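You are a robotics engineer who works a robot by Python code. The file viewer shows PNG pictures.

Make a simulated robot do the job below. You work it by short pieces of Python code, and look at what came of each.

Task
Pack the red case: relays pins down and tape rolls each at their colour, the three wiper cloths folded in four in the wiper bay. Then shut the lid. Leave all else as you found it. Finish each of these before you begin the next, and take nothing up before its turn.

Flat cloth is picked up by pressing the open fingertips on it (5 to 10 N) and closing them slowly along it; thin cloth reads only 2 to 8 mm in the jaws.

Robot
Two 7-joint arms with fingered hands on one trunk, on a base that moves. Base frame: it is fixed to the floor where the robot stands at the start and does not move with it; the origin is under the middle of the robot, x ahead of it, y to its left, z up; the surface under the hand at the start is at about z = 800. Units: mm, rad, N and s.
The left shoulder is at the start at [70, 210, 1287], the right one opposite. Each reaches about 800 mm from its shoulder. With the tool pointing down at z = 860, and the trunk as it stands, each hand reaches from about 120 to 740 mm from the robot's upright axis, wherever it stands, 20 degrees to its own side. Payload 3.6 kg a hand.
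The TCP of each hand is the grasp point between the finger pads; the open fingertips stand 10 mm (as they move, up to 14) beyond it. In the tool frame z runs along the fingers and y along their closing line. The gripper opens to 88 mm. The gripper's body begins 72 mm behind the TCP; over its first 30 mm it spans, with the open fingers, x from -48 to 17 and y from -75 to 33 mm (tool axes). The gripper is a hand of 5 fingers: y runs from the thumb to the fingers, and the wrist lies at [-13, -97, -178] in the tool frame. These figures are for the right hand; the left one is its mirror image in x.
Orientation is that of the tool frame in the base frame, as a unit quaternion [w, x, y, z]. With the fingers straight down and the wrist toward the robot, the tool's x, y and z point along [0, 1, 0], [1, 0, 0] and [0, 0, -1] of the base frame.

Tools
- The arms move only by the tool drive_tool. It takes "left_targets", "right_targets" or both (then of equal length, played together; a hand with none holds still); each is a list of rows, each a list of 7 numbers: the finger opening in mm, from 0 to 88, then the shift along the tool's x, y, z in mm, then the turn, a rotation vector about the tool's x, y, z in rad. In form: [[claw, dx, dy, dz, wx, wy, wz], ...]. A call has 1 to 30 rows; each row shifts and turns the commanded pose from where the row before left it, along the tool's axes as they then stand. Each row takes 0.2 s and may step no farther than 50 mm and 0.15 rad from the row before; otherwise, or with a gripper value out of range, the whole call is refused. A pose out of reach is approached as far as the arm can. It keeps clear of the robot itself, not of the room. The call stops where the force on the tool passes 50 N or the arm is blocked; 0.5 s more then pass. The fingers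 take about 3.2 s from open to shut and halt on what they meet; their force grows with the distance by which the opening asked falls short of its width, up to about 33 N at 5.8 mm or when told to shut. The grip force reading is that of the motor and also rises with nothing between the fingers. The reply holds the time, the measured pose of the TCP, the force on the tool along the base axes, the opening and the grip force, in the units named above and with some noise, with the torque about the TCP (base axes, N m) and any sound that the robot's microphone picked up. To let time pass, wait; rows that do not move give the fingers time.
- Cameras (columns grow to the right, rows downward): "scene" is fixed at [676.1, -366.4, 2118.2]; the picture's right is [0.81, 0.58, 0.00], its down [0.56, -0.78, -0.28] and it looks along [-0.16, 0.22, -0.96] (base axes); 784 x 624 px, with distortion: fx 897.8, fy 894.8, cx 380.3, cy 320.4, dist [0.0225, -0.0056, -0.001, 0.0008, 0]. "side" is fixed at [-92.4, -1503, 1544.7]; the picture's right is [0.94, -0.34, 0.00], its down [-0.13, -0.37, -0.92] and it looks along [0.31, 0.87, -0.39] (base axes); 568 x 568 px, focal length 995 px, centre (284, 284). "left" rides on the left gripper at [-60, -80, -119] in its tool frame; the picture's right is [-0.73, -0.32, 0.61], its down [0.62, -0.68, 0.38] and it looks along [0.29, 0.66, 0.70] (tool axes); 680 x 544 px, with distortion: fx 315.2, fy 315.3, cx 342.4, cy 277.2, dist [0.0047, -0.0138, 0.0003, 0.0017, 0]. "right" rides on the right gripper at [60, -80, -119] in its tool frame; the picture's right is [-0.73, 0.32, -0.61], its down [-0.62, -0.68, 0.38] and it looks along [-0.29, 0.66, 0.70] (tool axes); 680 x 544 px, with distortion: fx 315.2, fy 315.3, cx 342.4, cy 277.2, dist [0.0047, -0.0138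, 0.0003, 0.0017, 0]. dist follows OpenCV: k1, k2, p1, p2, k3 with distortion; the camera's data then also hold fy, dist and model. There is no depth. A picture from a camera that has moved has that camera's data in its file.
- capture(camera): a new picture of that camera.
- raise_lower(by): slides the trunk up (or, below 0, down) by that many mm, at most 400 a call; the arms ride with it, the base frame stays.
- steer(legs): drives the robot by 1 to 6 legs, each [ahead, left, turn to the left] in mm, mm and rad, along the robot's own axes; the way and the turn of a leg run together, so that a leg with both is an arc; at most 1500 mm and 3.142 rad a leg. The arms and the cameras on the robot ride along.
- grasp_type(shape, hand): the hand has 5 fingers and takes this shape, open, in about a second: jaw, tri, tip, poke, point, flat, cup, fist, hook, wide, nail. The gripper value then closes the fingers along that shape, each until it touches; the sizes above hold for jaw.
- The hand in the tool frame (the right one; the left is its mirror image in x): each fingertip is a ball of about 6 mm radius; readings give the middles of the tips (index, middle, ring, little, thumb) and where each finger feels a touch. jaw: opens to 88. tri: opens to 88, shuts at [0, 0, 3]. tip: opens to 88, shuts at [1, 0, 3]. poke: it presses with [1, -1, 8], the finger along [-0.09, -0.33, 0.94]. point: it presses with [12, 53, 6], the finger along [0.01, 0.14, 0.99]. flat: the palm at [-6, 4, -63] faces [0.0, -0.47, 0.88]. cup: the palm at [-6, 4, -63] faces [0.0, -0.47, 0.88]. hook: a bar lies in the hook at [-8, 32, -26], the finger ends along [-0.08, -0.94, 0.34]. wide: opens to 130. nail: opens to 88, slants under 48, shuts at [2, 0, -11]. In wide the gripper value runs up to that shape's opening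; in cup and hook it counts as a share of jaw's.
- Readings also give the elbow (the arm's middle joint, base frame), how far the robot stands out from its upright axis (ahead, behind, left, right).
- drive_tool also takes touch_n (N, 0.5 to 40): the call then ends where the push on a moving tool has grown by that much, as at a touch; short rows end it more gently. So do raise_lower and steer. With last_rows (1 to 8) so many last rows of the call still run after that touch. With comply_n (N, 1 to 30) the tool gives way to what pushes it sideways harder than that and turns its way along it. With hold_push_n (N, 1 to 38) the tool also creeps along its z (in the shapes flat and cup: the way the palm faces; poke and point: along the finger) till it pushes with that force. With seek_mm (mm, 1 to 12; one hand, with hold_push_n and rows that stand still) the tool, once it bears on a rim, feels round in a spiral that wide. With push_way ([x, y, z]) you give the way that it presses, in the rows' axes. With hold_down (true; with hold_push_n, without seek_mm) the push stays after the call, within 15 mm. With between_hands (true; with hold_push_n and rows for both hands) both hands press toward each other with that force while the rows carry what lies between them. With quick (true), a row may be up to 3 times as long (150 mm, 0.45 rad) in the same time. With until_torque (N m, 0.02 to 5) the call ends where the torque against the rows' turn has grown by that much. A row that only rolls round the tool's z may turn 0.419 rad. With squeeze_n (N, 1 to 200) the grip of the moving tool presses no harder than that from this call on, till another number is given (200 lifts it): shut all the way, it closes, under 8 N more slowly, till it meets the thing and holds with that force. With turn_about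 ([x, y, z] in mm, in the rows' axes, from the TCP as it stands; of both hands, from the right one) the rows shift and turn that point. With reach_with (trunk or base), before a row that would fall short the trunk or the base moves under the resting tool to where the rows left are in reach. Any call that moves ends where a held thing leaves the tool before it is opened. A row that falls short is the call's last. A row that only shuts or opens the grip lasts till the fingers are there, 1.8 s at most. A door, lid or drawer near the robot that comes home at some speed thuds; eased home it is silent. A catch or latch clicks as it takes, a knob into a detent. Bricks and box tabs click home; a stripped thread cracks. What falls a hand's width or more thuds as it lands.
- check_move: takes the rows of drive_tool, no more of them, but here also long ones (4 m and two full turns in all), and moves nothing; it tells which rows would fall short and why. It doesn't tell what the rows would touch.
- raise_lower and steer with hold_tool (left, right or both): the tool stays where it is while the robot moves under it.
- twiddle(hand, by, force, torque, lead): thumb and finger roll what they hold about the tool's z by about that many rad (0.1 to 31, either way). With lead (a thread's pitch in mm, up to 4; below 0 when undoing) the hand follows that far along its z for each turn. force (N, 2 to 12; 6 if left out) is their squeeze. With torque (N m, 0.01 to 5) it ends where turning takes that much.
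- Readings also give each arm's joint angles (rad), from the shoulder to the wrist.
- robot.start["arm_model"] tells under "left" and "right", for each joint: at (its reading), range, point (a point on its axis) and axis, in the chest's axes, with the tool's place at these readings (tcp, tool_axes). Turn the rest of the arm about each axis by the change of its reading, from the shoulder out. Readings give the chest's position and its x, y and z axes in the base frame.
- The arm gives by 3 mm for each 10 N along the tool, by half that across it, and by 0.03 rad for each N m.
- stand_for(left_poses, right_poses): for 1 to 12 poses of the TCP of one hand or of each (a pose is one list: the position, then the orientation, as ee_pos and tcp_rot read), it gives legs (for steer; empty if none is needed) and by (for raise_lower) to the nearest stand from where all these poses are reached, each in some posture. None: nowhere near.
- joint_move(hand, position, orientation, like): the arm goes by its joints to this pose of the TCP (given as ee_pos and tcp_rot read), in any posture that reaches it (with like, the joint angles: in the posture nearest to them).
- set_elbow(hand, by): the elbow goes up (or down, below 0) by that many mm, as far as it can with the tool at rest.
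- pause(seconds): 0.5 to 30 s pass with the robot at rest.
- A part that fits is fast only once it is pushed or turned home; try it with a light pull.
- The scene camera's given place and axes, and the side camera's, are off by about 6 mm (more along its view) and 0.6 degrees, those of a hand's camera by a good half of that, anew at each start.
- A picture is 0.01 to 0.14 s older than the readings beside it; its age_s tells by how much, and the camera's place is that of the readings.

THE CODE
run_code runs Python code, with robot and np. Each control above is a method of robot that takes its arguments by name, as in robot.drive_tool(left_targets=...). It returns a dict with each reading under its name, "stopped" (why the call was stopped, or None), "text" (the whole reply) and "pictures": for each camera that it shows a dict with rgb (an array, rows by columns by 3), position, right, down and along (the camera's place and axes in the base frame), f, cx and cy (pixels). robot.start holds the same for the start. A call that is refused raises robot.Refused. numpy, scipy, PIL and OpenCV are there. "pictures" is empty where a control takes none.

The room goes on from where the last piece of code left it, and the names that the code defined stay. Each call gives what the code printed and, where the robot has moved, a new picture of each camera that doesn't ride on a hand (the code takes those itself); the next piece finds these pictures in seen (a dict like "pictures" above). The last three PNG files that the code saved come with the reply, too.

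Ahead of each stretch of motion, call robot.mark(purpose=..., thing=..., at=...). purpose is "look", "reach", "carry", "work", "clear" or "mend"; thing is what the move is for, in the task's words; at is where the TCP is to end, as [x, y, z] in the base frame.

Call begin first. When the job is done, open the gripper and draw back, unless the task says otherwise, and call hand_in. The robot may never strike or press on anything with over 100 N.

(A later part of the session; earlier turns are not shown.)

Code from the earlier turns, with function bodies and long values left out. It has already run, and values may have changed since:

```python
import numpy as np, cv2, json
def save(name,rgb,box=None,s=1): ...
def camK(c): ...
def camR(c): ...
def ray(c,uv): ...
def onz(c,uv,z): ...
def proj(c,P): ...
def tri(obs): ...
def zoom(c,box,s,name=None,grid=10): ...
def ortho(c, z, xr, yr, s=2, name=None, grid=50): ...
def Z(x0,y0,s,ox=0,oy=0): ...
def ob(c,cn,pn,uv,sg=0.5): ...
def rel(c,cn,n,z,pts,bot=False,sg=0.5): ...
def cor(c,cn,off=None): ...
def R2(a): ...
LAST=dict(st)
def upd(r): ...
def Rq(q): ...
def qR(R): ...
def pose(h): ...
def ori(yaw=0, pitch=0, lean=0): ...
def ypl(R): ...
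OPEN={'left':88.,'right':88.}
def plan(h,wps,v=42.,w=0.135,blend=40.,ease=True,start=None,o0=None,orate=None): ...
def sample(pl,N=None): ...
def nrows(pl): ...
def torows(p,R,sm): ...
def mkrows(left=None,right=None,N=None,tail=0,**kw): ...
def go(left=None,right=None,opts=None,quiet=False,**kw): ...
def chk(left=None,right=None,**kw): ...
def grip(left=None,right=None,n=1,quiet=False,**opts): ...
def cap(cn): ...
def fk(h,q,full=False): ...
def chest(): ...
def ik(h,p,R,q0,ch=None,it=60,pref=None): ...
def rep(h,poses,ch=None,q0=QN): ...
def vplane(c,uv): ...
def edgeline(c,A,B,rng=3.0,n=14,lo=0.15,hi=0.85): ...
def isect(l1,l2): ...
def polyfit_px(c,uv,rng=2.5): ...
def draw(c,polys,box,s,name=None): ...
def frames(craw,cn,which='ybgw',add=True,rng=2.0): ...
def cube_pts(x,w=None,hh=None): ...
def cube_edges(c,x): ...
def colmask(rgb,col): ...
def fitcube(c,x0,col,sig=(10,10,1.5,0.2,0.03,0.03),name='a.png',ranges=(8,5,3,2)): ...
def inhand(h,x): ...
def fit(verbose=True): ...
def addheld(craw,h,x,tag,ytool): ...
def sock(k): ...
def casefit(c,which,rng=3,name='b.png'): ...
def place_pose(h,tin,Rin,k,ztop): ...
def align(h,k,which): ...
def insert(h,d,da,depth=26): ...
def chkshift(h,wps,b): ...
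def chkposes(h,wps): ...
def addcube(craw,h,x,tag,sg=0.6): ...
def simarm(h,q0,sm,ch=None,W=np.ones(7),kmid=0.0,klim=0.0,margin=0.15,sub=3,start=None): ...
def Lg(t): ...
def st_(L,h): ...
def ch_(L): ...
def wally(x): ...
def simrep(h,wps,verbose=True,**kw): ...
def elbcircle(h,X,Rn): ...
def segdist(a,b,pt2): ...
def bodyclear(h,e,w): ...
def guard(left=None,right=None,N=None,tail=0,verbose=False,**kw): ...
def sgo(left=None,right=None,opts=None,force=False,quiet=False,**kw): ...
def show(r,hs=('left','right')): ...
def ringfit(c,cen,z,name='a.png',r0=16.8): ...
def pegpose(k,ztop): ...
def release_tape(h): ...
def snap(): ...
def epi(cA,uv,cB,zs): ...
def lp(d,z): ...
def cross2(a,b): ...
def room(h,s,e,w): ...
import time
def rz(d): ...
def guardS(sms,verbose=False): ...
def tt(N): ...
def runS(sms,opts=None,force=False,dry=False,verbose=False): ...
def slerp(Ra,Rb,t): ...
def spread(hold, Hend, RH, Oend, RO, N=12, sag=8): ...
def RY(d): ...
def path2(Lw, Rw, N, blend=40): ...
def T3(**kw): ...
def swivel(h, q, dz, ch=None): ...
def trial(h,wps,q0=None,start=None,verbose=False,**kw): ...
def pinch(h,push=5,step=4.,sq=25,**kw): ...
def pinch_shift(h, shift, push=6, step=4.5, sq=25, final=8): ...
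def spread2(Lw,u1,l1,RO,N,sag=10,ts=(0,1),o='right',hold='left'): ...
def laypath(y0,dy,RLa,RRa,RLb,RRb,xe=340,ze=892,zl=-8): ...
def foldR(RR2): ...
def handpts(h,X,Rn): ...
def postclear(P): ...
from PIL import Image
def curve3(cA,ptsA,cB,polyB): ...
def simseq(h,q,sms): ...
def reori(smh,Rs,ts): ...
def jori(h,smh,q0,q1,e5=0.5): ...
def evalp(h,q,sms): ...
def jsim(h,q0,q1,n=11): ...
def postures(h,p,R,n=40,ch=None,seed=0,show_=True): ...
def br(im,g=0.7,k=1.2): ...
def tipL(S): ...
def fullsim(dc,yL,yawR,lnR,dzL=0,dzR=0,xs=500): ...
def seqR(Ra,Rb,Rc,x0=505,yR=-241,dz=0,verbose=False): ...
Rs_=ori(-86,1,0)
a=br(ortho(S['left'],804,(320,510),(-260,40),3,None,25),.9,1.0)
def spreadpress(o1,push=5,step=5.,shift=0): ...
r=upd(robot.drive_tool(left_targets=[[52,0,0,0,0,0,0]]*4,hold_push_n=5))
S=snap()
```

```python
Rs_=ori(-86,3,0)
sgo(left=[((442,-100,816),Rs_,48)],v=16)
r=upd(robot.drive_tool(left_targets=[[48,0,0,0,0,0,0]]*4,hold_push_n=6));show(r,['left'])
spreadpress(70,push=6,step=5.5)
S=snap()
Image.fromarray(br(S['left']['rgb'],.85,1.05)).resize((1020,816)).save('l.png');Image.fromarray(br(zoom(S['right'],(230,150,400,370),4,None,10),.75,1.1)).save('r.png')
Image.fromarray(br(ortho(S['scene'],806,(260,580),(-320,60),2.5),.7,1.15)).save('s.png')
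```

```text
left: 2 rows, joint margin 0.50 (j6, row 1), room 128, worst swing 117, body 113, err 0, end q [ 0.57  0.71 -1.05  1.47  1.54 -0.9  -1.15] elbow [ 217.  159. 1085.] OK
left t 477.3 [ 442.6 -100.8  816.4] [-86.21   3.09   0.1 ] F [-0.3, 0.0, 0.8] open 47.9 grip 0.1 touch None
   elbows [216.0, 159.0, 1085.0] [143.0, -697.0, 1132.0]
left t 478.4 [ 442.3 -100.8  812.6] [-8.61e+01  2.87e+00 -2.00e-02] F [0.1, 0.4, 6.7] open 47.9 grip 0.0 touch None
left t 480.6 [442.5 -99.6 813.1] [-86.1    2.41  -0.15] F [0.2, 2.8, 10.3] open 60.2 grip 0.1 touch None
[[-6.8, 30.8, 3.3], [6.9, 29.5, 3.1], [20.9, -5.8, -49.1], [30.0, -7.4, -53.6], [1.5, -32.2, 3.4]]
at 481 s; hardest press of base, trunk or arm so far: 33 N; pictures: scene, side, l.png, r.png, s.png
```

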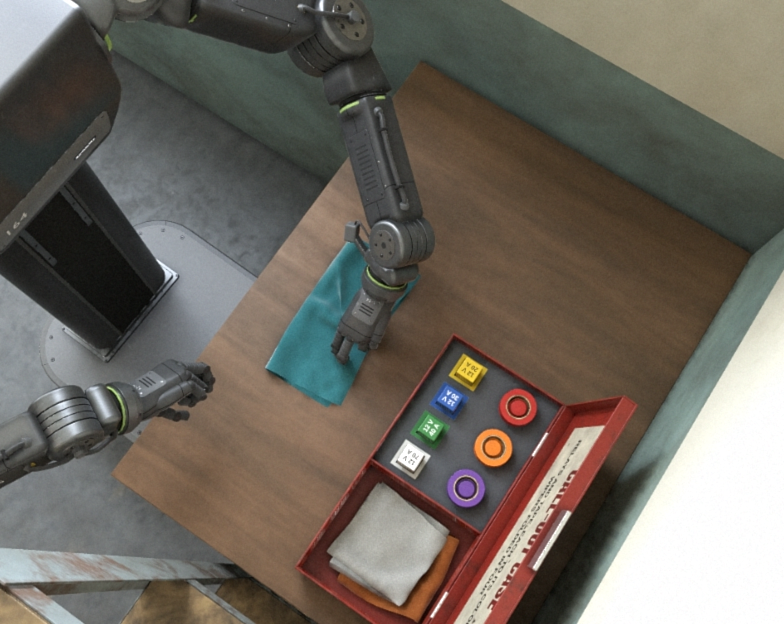

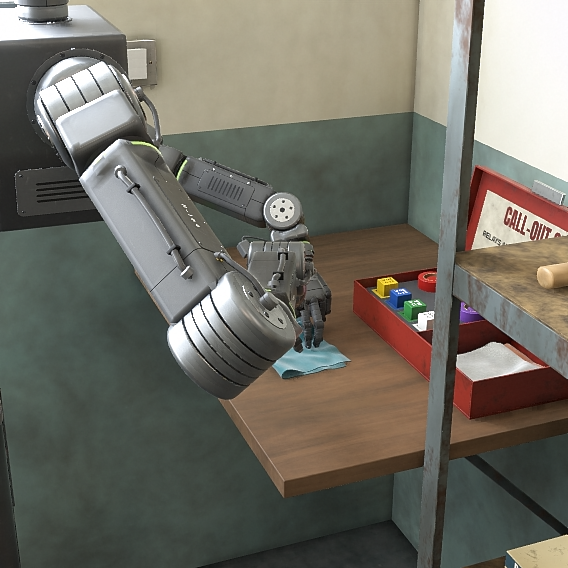

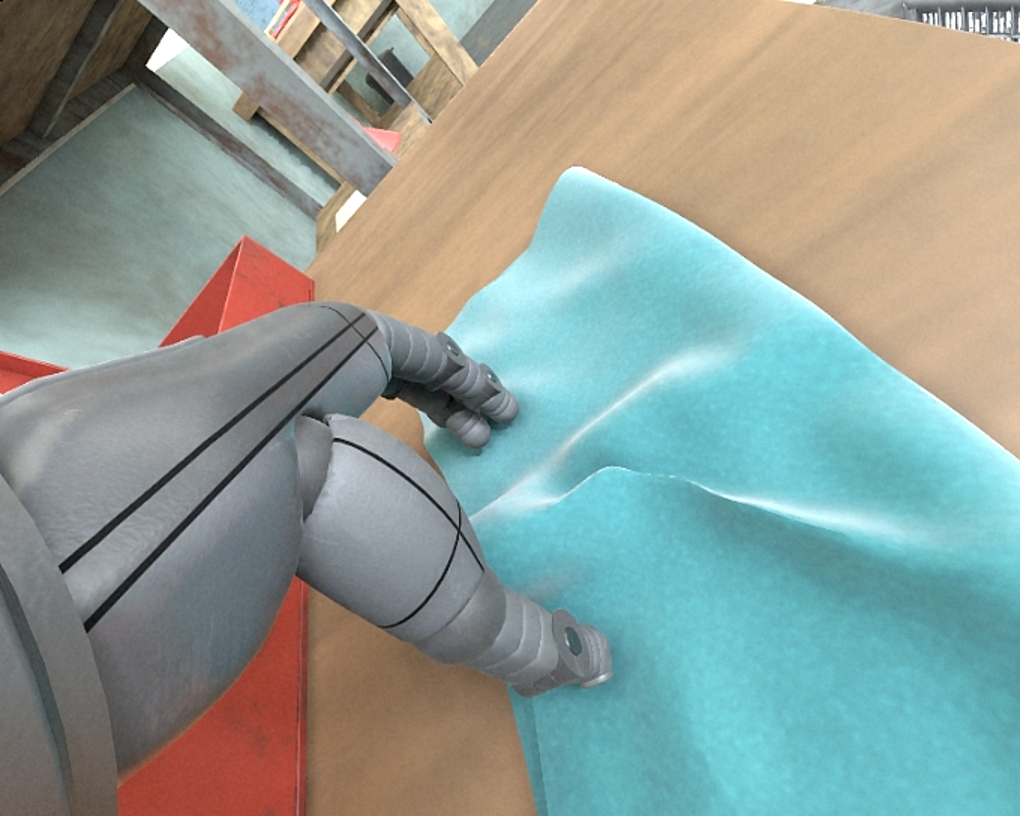

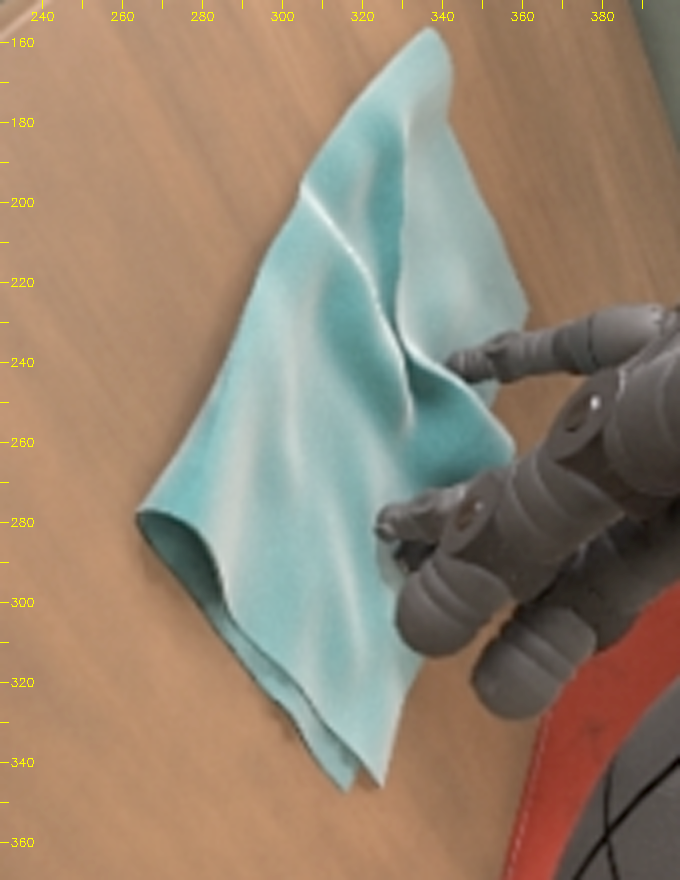

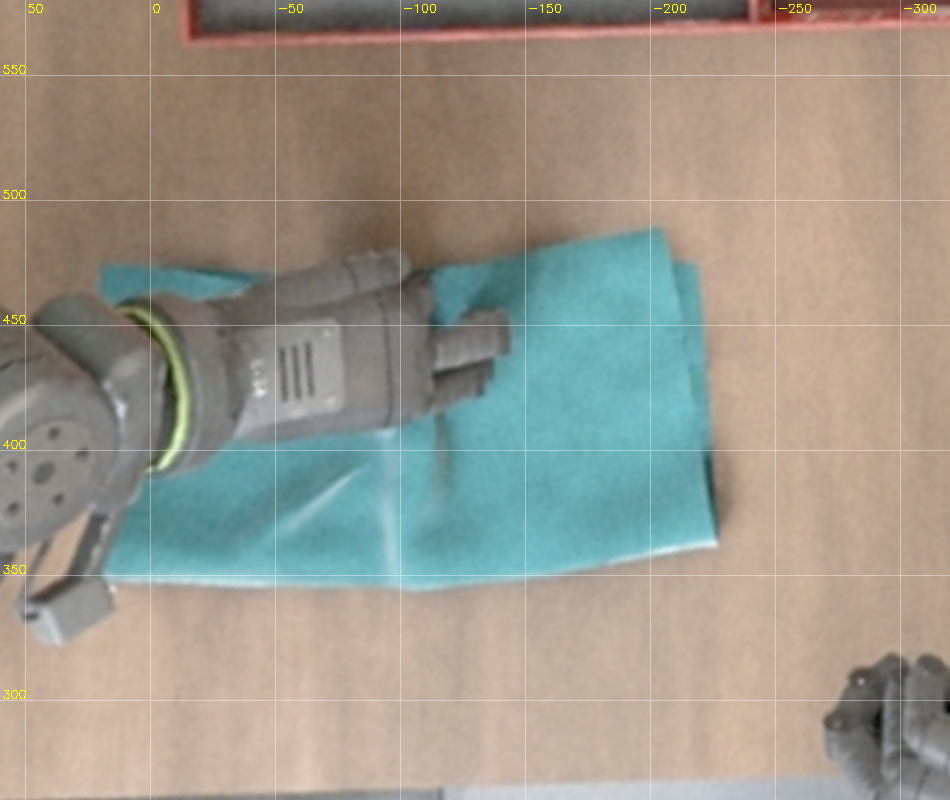

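```python
p,R=pose('left')
wx=(R.inv()*ori(-86,1.2,0)).as_rotvec()
rows=[[70,0,0,0,*(wx/2)],[72,0,0,0,*(wx/2)]]+[[o,0,0,0,0,0,0] for o in(78,83,88,88)]
r=upd(robot.drive_tool(left_targets=np.array(rows).tolist(),hold_push_n=4));OPEN['left']=88;show(r,['left']);print(LAST['left_fingertips'])
time.sleep(.5);S=snap()
Image.fromarray(br(S['left']['rgb'],.85,1.05)).resize((1020,816)).save('l.png');Image.fromarray(br(zoom(S['right'],(230,150,400,370),4,None,10),.75,1.1)).save('r.png')
Image.fromarray(br(ortho(S['scene'],806,(260,580),(-320,60),2.5),.7,1.15)).save('s.png')
```

```text
left t 488.1 [ 442.  -100.9  809.5] [-86.21   1.71   0.29] F [-0.6, -0.2, 4.7] open 81.5 grip 0.0 touch None
[[-6.7, 49.3, 3.1], [8.0, 50.9, 2.7], [20.8, -5.7, -45.8], [30.5, -7.3, -52.7], [-2.1, -46.8, 1.3]]
at 489 s; hardest press of base, trunk or arm so far: 33 N; pictures: scene, side, l.png, r.png, s.png
```

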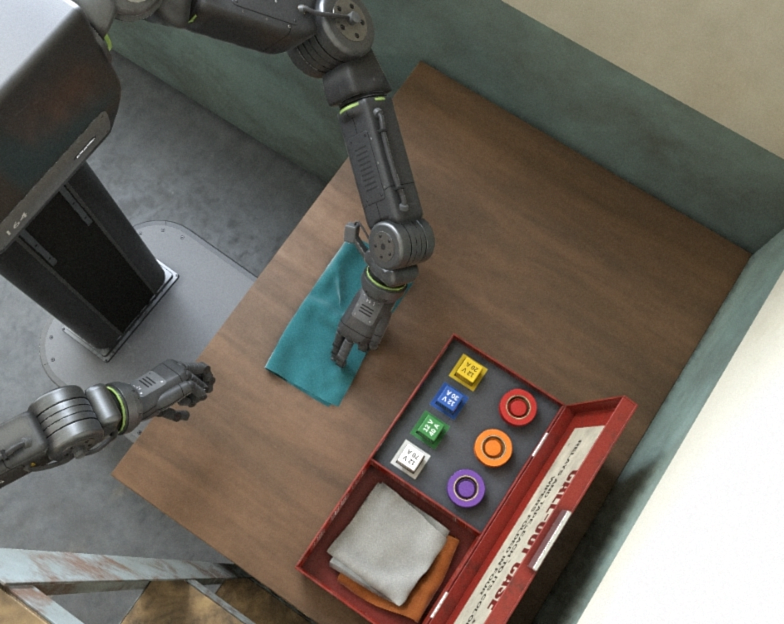

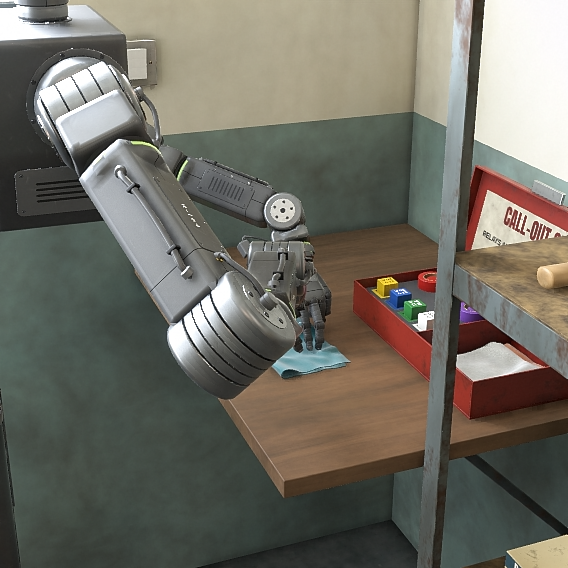

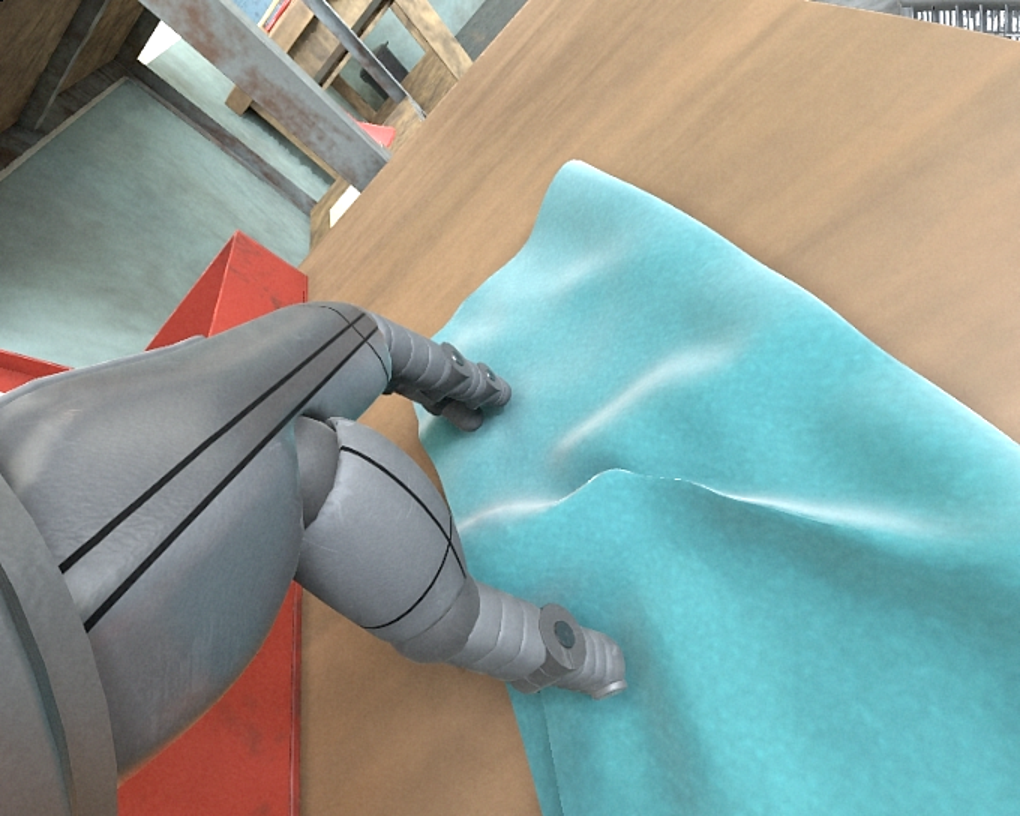

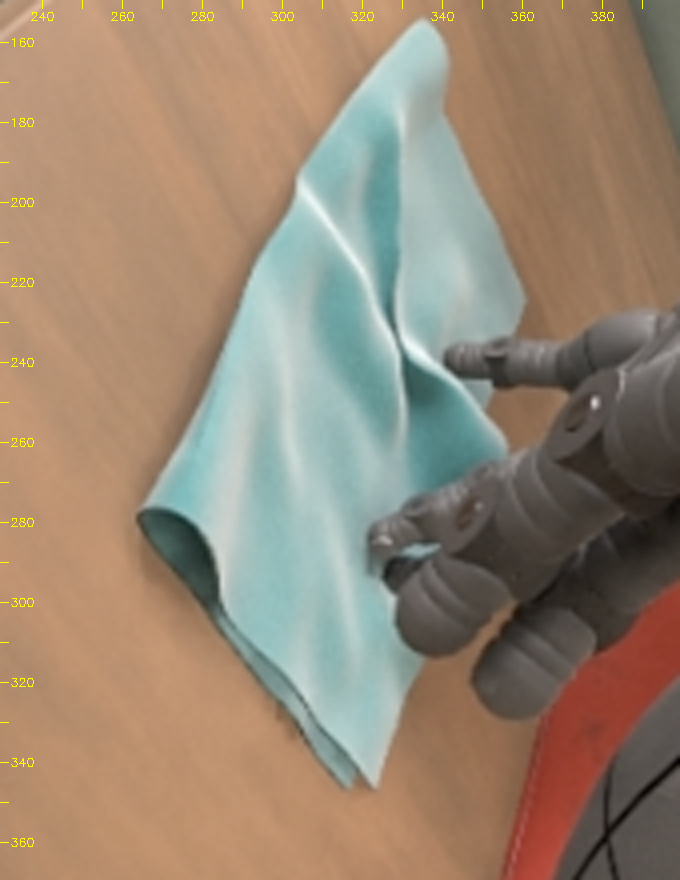

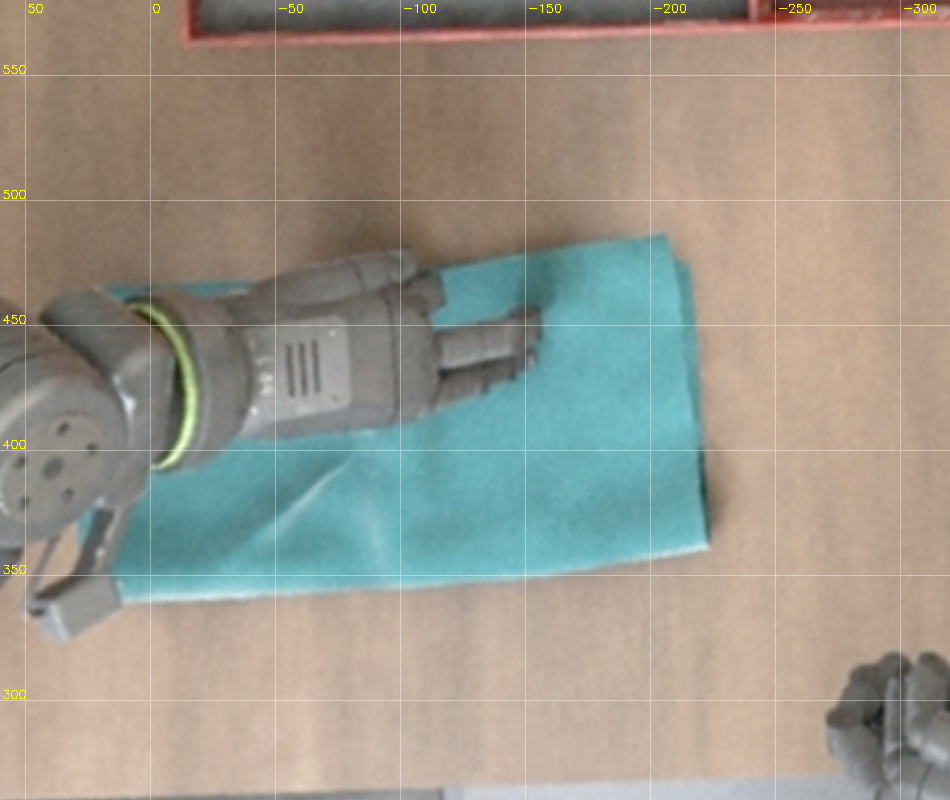

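```python
import inspect
S=snap()
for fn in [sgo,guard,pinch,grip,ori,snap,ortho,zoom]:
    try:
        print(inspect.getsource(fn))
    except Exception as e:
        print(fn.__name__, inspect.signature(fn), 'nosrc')
print(pose('left'), pose('right'))
print({k:(v if not hasattr(v,'shape') else v) for k,v in LAST.items() if k not in('pictures','text')})
ortho(S['scene'],802,(300,560),(-280,120),3,'a.png',20)
```

```text
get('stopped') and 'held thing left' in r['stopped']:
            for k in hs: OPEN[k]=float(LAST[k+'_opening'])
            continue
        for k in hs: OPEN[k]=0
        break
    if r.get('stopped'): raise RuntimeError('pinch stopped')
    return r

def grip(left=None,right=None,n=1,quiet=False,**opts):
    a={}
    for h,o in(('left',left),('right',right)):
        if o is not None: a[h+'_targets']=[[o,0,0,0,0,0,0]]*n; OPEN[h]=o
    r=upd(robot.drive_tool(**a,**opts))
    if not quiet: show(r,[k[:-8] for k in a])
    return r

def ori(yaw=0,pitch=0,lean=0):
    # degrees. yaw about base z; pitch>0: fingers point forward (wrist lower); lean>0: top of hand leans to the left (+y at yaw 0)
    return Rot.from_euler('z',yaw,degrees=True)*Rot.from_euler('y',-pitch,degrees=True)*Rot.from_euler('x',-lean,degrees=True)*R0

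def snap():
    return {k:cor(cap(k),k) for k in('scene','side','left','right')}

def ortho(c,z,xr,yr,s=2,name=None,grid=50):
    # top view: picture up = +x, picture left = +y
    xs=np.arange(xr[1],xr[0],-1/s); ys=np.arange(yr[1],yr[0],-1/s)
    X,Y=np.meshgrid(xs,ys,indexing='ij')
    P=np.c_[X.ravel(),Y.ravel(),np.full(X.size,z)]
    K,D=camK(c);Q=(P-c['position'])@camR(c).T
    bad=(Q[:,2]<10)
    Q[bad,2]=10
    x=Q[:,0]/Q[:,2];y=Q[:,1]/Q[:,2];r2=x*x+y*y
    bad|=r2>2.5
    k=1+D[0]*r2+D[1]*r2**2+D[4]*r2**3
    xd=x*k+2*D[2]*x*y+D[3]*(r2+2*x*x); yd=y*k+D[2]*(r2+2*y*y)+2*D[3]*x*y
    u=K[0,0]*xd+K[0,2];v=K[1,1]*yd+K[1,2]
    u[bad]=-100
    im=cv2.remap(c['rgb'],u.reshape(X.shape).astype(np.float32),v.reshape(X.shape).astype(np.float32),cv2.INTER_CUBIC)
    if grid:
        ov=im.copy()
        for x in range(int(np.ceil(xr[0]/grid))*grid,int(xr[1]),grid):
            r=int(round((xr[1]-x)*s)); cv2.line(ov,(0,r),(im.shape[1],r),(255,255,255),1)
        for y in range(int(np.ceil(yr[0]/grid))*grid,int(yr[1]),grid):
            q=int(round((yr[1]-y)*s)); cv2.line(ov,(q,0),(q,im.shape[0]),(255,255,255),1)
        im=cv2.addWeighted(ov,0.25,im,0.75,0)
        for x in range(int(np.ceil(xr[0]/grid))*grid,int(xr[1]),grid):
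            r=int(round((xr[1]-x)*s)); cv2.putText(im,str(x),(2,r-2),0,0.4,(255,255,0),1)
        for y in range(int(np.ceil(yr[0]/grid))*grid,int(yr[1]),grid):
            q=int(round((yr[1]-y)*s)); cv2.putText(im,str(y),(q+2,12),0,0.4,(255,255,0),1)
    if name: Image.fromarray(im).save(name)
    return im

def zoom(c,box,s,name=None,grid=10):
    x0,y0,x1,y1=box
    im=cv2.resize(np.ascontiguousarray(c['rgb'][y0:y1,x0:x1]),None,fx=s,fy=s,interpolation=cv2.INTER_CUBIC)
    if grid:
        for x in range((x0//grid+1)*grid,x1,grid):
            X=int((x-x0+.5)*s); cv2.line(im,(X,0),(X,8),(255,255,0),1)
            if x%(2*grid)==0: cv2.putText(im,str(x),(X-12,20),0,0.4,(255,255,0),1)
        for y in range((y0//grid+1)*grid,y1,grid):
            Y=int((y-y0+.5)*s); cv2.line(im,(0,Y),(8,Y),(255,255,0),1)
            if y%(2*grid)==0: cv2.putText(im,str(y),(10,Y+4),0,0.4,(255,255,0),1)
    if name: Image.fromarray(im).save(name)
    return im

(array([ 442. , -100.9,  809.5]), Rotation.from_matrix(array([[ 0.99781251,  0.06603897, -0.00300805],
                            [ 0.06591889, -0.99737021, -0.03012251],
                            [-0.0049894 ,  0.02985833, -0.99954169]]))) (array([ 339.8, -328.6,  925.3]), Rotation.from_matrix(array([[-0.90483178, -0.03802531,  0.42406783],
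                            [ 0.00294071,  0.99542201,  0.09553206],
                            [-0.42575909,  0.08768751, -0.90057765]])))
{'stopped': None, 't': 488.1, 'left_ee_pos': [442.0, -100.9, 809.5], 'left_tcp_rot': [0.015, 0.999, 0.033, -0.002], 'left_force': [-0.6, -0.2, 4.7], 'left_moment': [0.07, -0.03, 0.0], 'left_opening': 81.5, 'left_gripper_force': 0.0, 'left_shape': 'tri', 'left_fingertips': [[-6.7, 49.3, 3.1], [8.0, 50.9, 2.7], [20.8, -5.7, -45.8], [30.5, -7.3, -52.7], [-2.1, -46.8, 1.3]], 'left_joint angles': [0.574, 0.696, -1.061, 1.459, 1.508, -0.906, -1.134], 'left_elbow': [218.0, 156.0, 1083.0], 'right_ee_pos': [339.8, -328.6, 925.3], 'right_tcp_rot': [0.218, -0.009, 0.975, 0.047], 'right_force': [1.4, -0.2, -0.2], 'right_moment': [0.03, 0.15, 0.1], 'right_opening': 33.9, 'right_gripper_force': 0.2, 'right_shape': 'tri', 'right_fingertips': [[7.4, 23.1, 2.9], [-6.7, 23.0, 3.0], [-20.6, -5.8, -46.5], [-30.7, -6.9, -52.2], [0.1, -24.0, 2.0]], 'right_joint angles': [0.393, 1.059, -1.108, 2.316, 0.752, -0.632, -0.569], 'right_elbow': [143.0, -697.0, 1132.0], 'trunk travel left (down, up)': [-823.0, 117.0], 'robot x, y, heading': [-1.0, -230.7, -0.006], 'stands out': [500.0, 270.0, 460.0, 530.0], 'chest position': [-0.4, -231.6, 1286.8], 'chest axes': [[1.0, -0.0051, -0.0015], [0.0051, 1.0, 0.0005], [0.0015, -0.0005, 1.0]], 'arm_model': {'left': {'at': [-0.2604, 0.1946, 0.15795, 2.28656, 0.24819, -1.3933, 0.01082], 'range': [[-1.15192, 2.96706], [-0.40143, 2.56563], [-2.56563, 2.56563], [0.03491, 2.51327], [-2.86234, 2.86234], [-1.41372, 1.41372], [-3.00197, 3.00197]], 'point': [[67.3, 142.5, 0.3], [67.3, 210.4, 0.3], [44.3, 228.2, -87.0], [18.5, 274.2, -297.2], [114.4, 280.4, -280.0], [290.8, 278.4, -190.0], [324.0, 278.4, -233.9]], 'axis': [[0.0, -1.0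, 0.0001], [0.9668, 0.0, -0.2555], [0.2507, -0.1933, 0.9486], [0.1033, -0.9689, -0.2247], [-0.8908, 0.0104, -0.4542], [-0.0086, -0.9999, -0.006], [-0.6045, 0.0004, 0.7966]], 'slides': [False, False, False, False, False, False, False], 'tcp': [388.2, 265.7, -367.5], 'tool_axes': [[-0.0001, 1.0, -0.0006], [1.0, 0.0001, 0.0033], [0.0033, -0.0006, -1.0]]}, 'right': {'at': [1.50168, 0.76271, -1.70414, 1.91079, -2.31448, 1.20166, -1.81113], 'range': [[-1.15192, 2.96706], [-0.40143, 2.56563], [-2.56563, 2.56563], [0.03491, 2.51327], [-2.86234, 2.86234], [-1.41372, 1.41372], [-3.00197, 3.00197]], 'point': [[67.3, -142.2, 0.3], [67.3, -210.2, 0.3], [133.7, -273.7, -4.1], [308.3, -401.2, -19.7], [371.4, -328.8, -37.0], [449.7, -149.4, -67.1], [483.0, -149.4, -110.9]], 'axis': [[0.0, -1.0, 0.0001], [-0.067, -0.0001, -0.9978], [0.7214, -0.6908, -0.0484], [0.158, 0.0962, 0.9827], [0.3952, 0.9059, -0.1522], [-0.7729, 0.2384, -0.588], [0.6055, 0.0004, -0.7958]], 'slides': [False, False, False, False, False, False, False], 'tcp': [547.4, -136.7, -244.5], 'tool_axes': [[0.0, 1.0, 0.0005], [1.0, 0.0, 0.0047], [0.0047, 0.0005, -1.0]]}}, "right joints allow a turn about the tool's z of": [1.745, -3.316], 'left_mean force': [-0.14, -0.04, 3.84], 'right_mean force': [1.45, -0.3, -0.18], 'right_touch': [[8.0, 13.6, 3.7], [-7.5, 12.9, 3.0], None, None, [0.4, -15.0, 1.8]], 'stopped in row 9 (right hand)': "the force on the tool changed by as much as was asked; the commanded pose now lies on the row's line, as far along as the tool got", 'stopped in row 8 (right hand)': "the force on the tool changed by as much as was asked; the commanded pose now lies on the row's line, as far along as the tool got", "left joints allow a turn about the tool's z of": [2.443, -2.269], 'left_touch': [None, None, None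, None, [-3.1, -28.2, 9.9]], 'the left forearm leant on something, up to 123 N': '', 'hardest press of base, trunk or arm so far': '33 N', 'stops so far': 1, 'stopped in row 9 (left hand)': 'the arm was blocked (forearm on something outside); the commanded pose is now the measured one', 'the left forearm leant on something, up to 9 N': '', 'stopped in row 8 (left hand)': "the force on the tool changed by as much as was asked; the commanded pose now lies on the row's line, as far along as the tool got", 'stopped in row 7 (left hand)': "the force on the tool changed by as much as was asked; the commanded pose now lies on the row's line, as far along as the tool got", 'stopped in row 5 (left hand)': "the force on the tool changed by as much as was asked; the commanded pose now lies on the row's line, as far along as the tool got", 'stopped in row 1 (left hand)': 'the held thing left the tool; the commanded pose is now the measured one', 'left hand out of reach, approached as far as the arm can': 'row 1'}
at 489 s; hardest press of base, trunk or arm so far: 33 N; pictures: a.png
```

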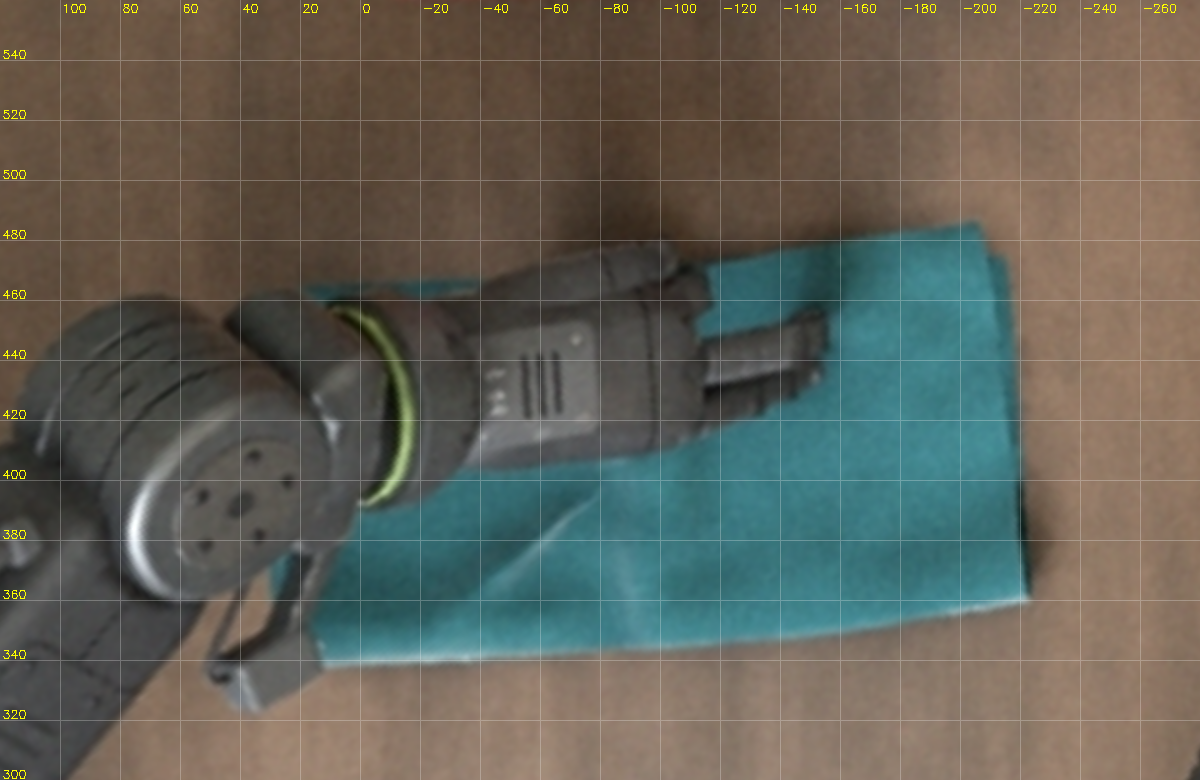

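```python
Image.fromarray(br(S['left']['rgb'],0.7,1.1)).save('a.png')
Image.fromarray(br(S['right']['rgb'],0.7,1.1)).save('b.png')
Image.fromarray(S['scene']['rgb']).save('c.png')
```

```text
at 489 s; hardest press of base, trunk or arm so far: 33 N; pictures: a.png, b.png, c.png
```

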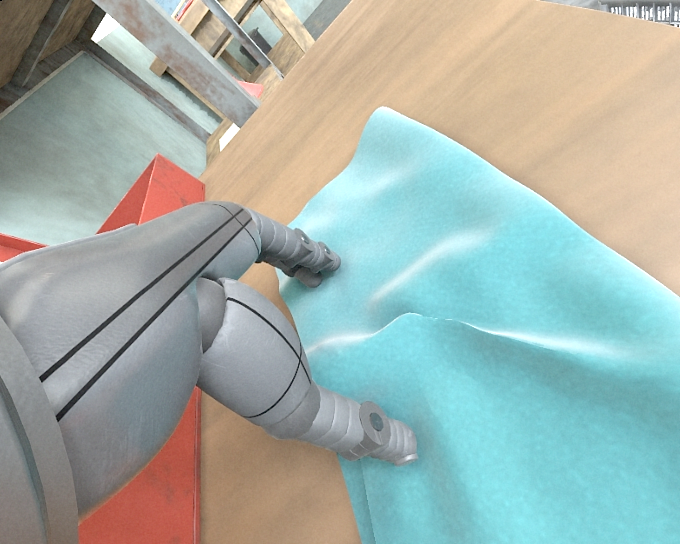

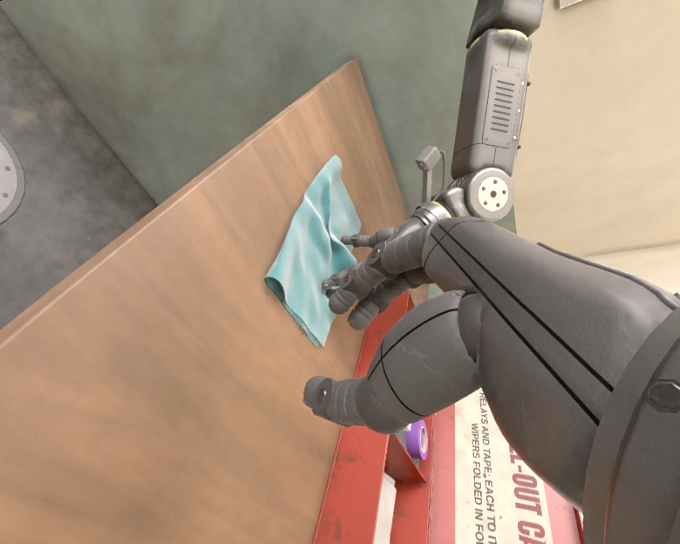

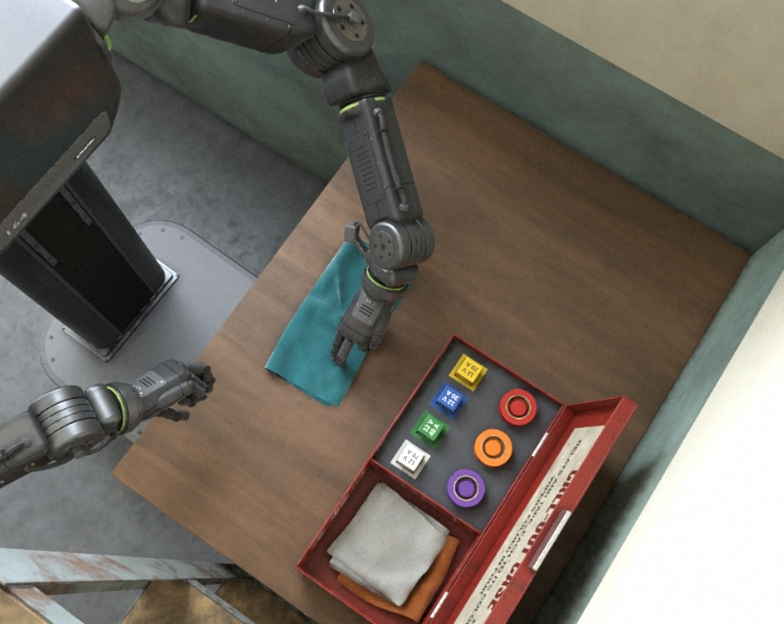

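```python
a=ortho(S['right'],803,(300,520),(-260,100),3,None,20)
b=ortho(S['left'],803,(300,520),(-260,100),3,None,20)
Image.fromarray(np.vstack([a,b])).save('a.png')
zoom(S['right'],(240,130,400,370),5,'b.png',10)
Image.fromarray(S['side']['rgb']).resize((1136,1136)).save('c.png')
```

```text
at 489 s; hardest press of base, trunk or arm so far: 33 N; pictures: a.png, b.png, c.png
```

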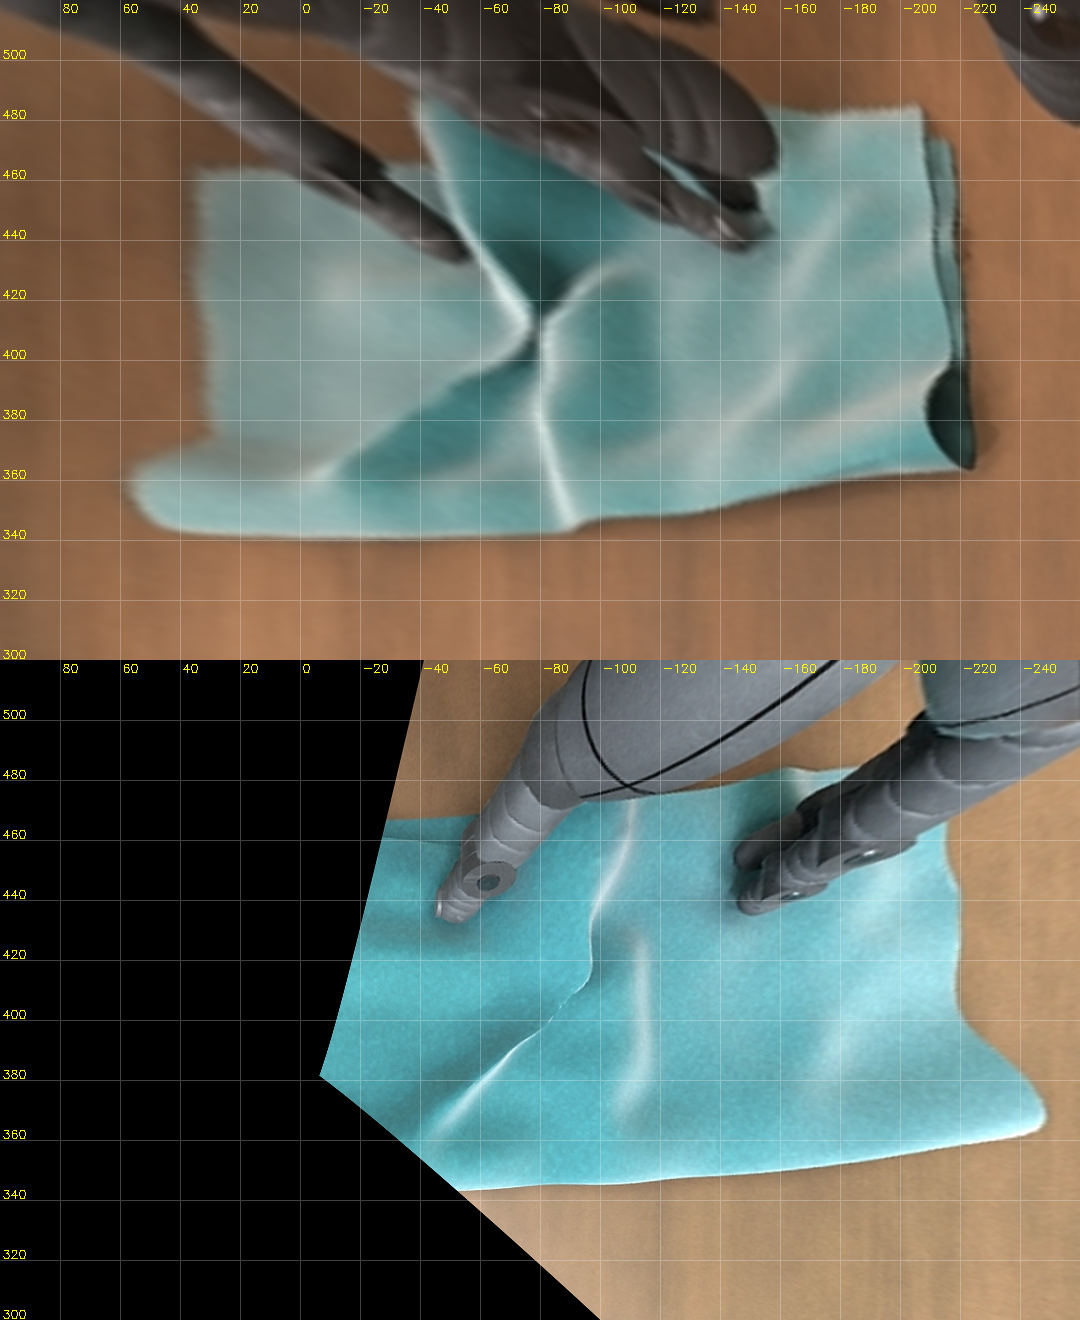

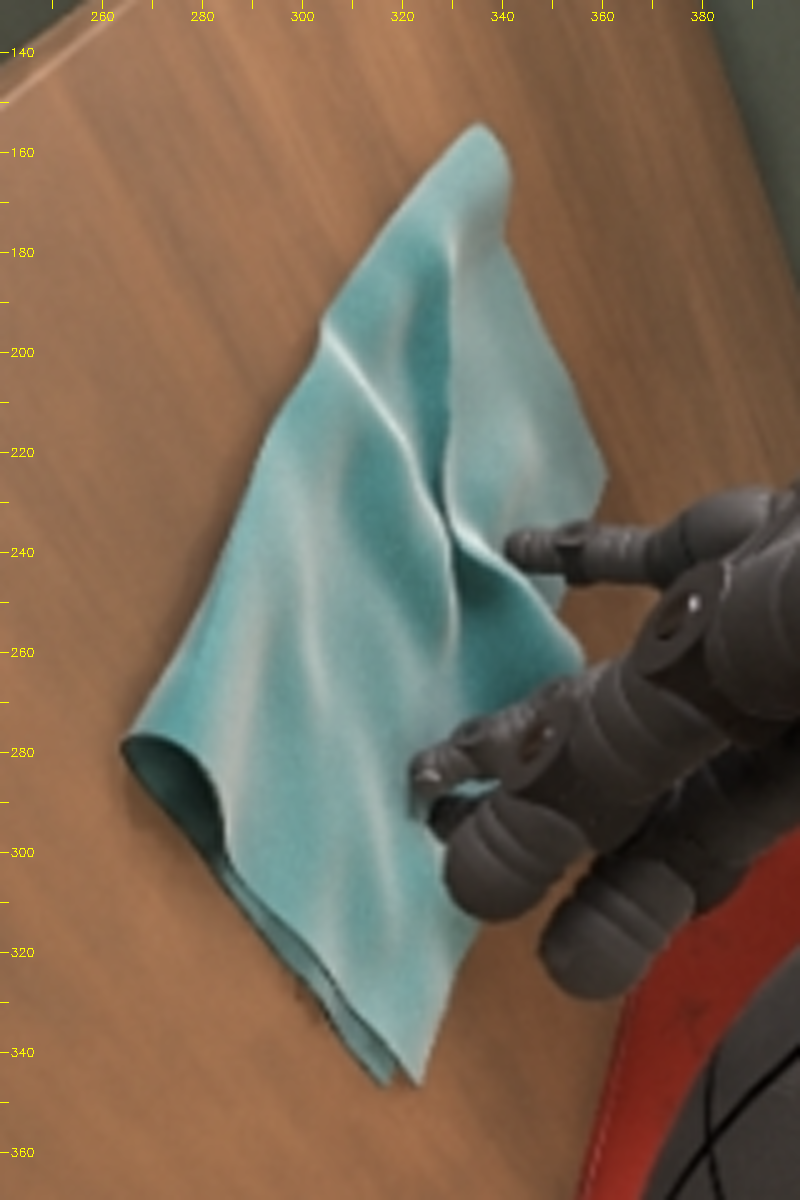

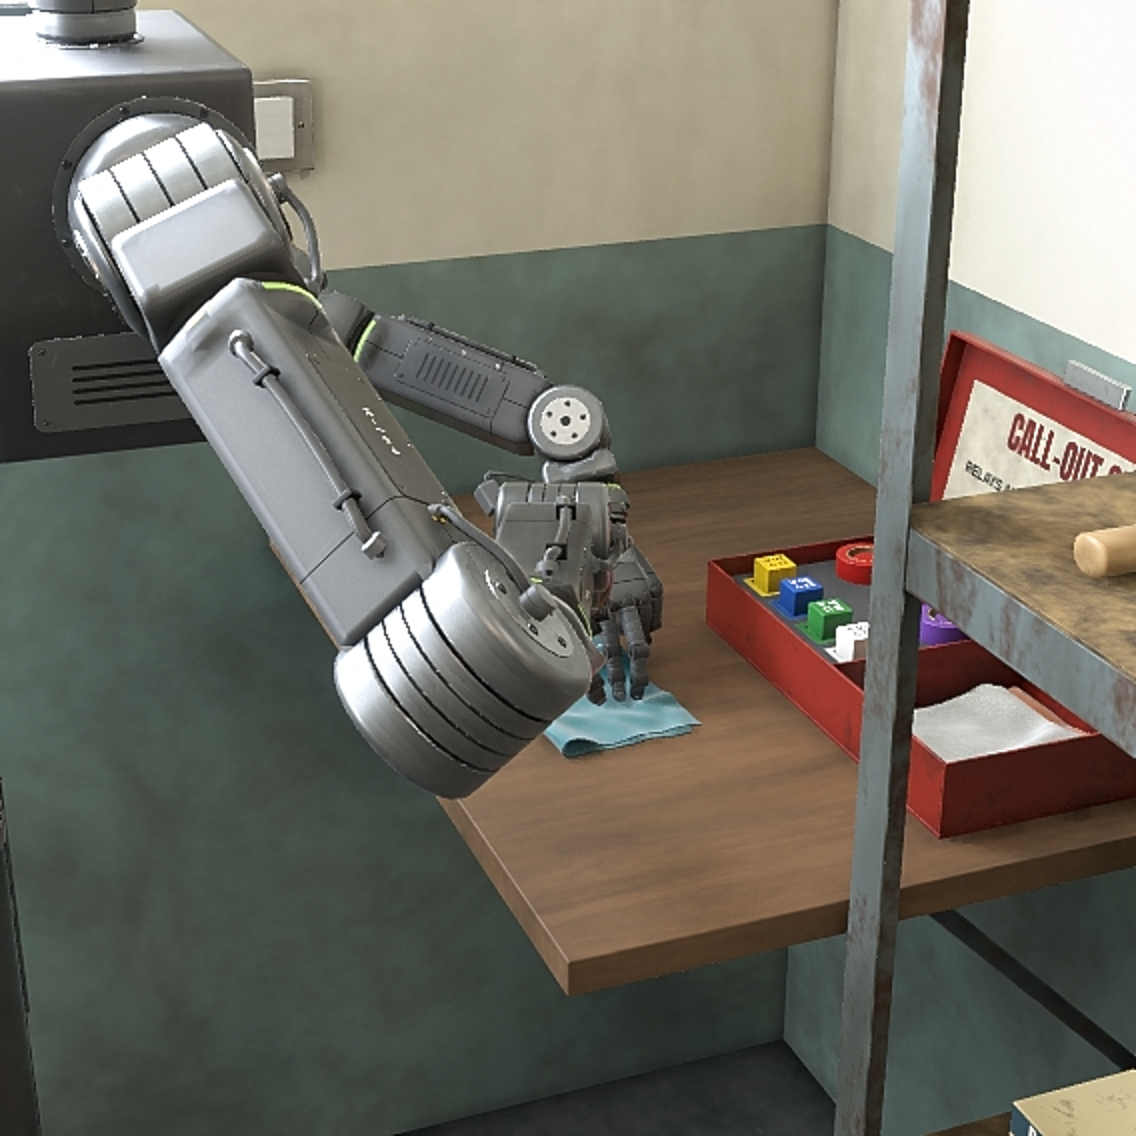

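```python
robot.mark(purpose='reach',thing='teal wiper cloth',at=[410,-87,810])
R=ori(-86,2.5)
r=sgo(left=[((441,-100,828),R,80),((426,-94,842),R,58),((410,-87,834),R,40),((410,-87,825),R,38)],v=6.5,blend=8)
S=snap()
a=ortho(S['right'],803,(300,520),(-260,100),3,None,20)
b=ortho(S['scene'],803,(300,520),(-260,100),3,None,20)
Image.fromarray(np.vstack([a,b])).save('a.png')
Image.fromarray(S['left']['rgb']).save('b.png')
print(LAST['left_fingertips'])
```

```text
left: 12 rows, joint margin 0.50 (j6, row 4), room 105, worst swing 95, body 111, err 0, end q [ 0.51  0.81 -1.05  1.63  1.5  -0.87 -1.08] elbow [ 194.  184. 1095.] OK
left t 492.3 [410.4 -86.7 824.1] [-8.564e+01  2.520e+00 -2.000e-02] F [0.3, -0.6, 0.9] open 37.2 grip 0.1 touch None
   elbows [193.0, 185.0, 1094.0] [143.0, -697.0, 1132.0]
[[-6.8, 25.4, 4.1], [7.0, 25.1, 3.1], [20.8, -5.7, -45.8], [29.9, -6.5, -51.0], [-1.1, -26.4, 3.2]]
at 492 s; hardest press of base, trunk or arm so far: 33 N; pictures: scene, side, a.png, b.png
```

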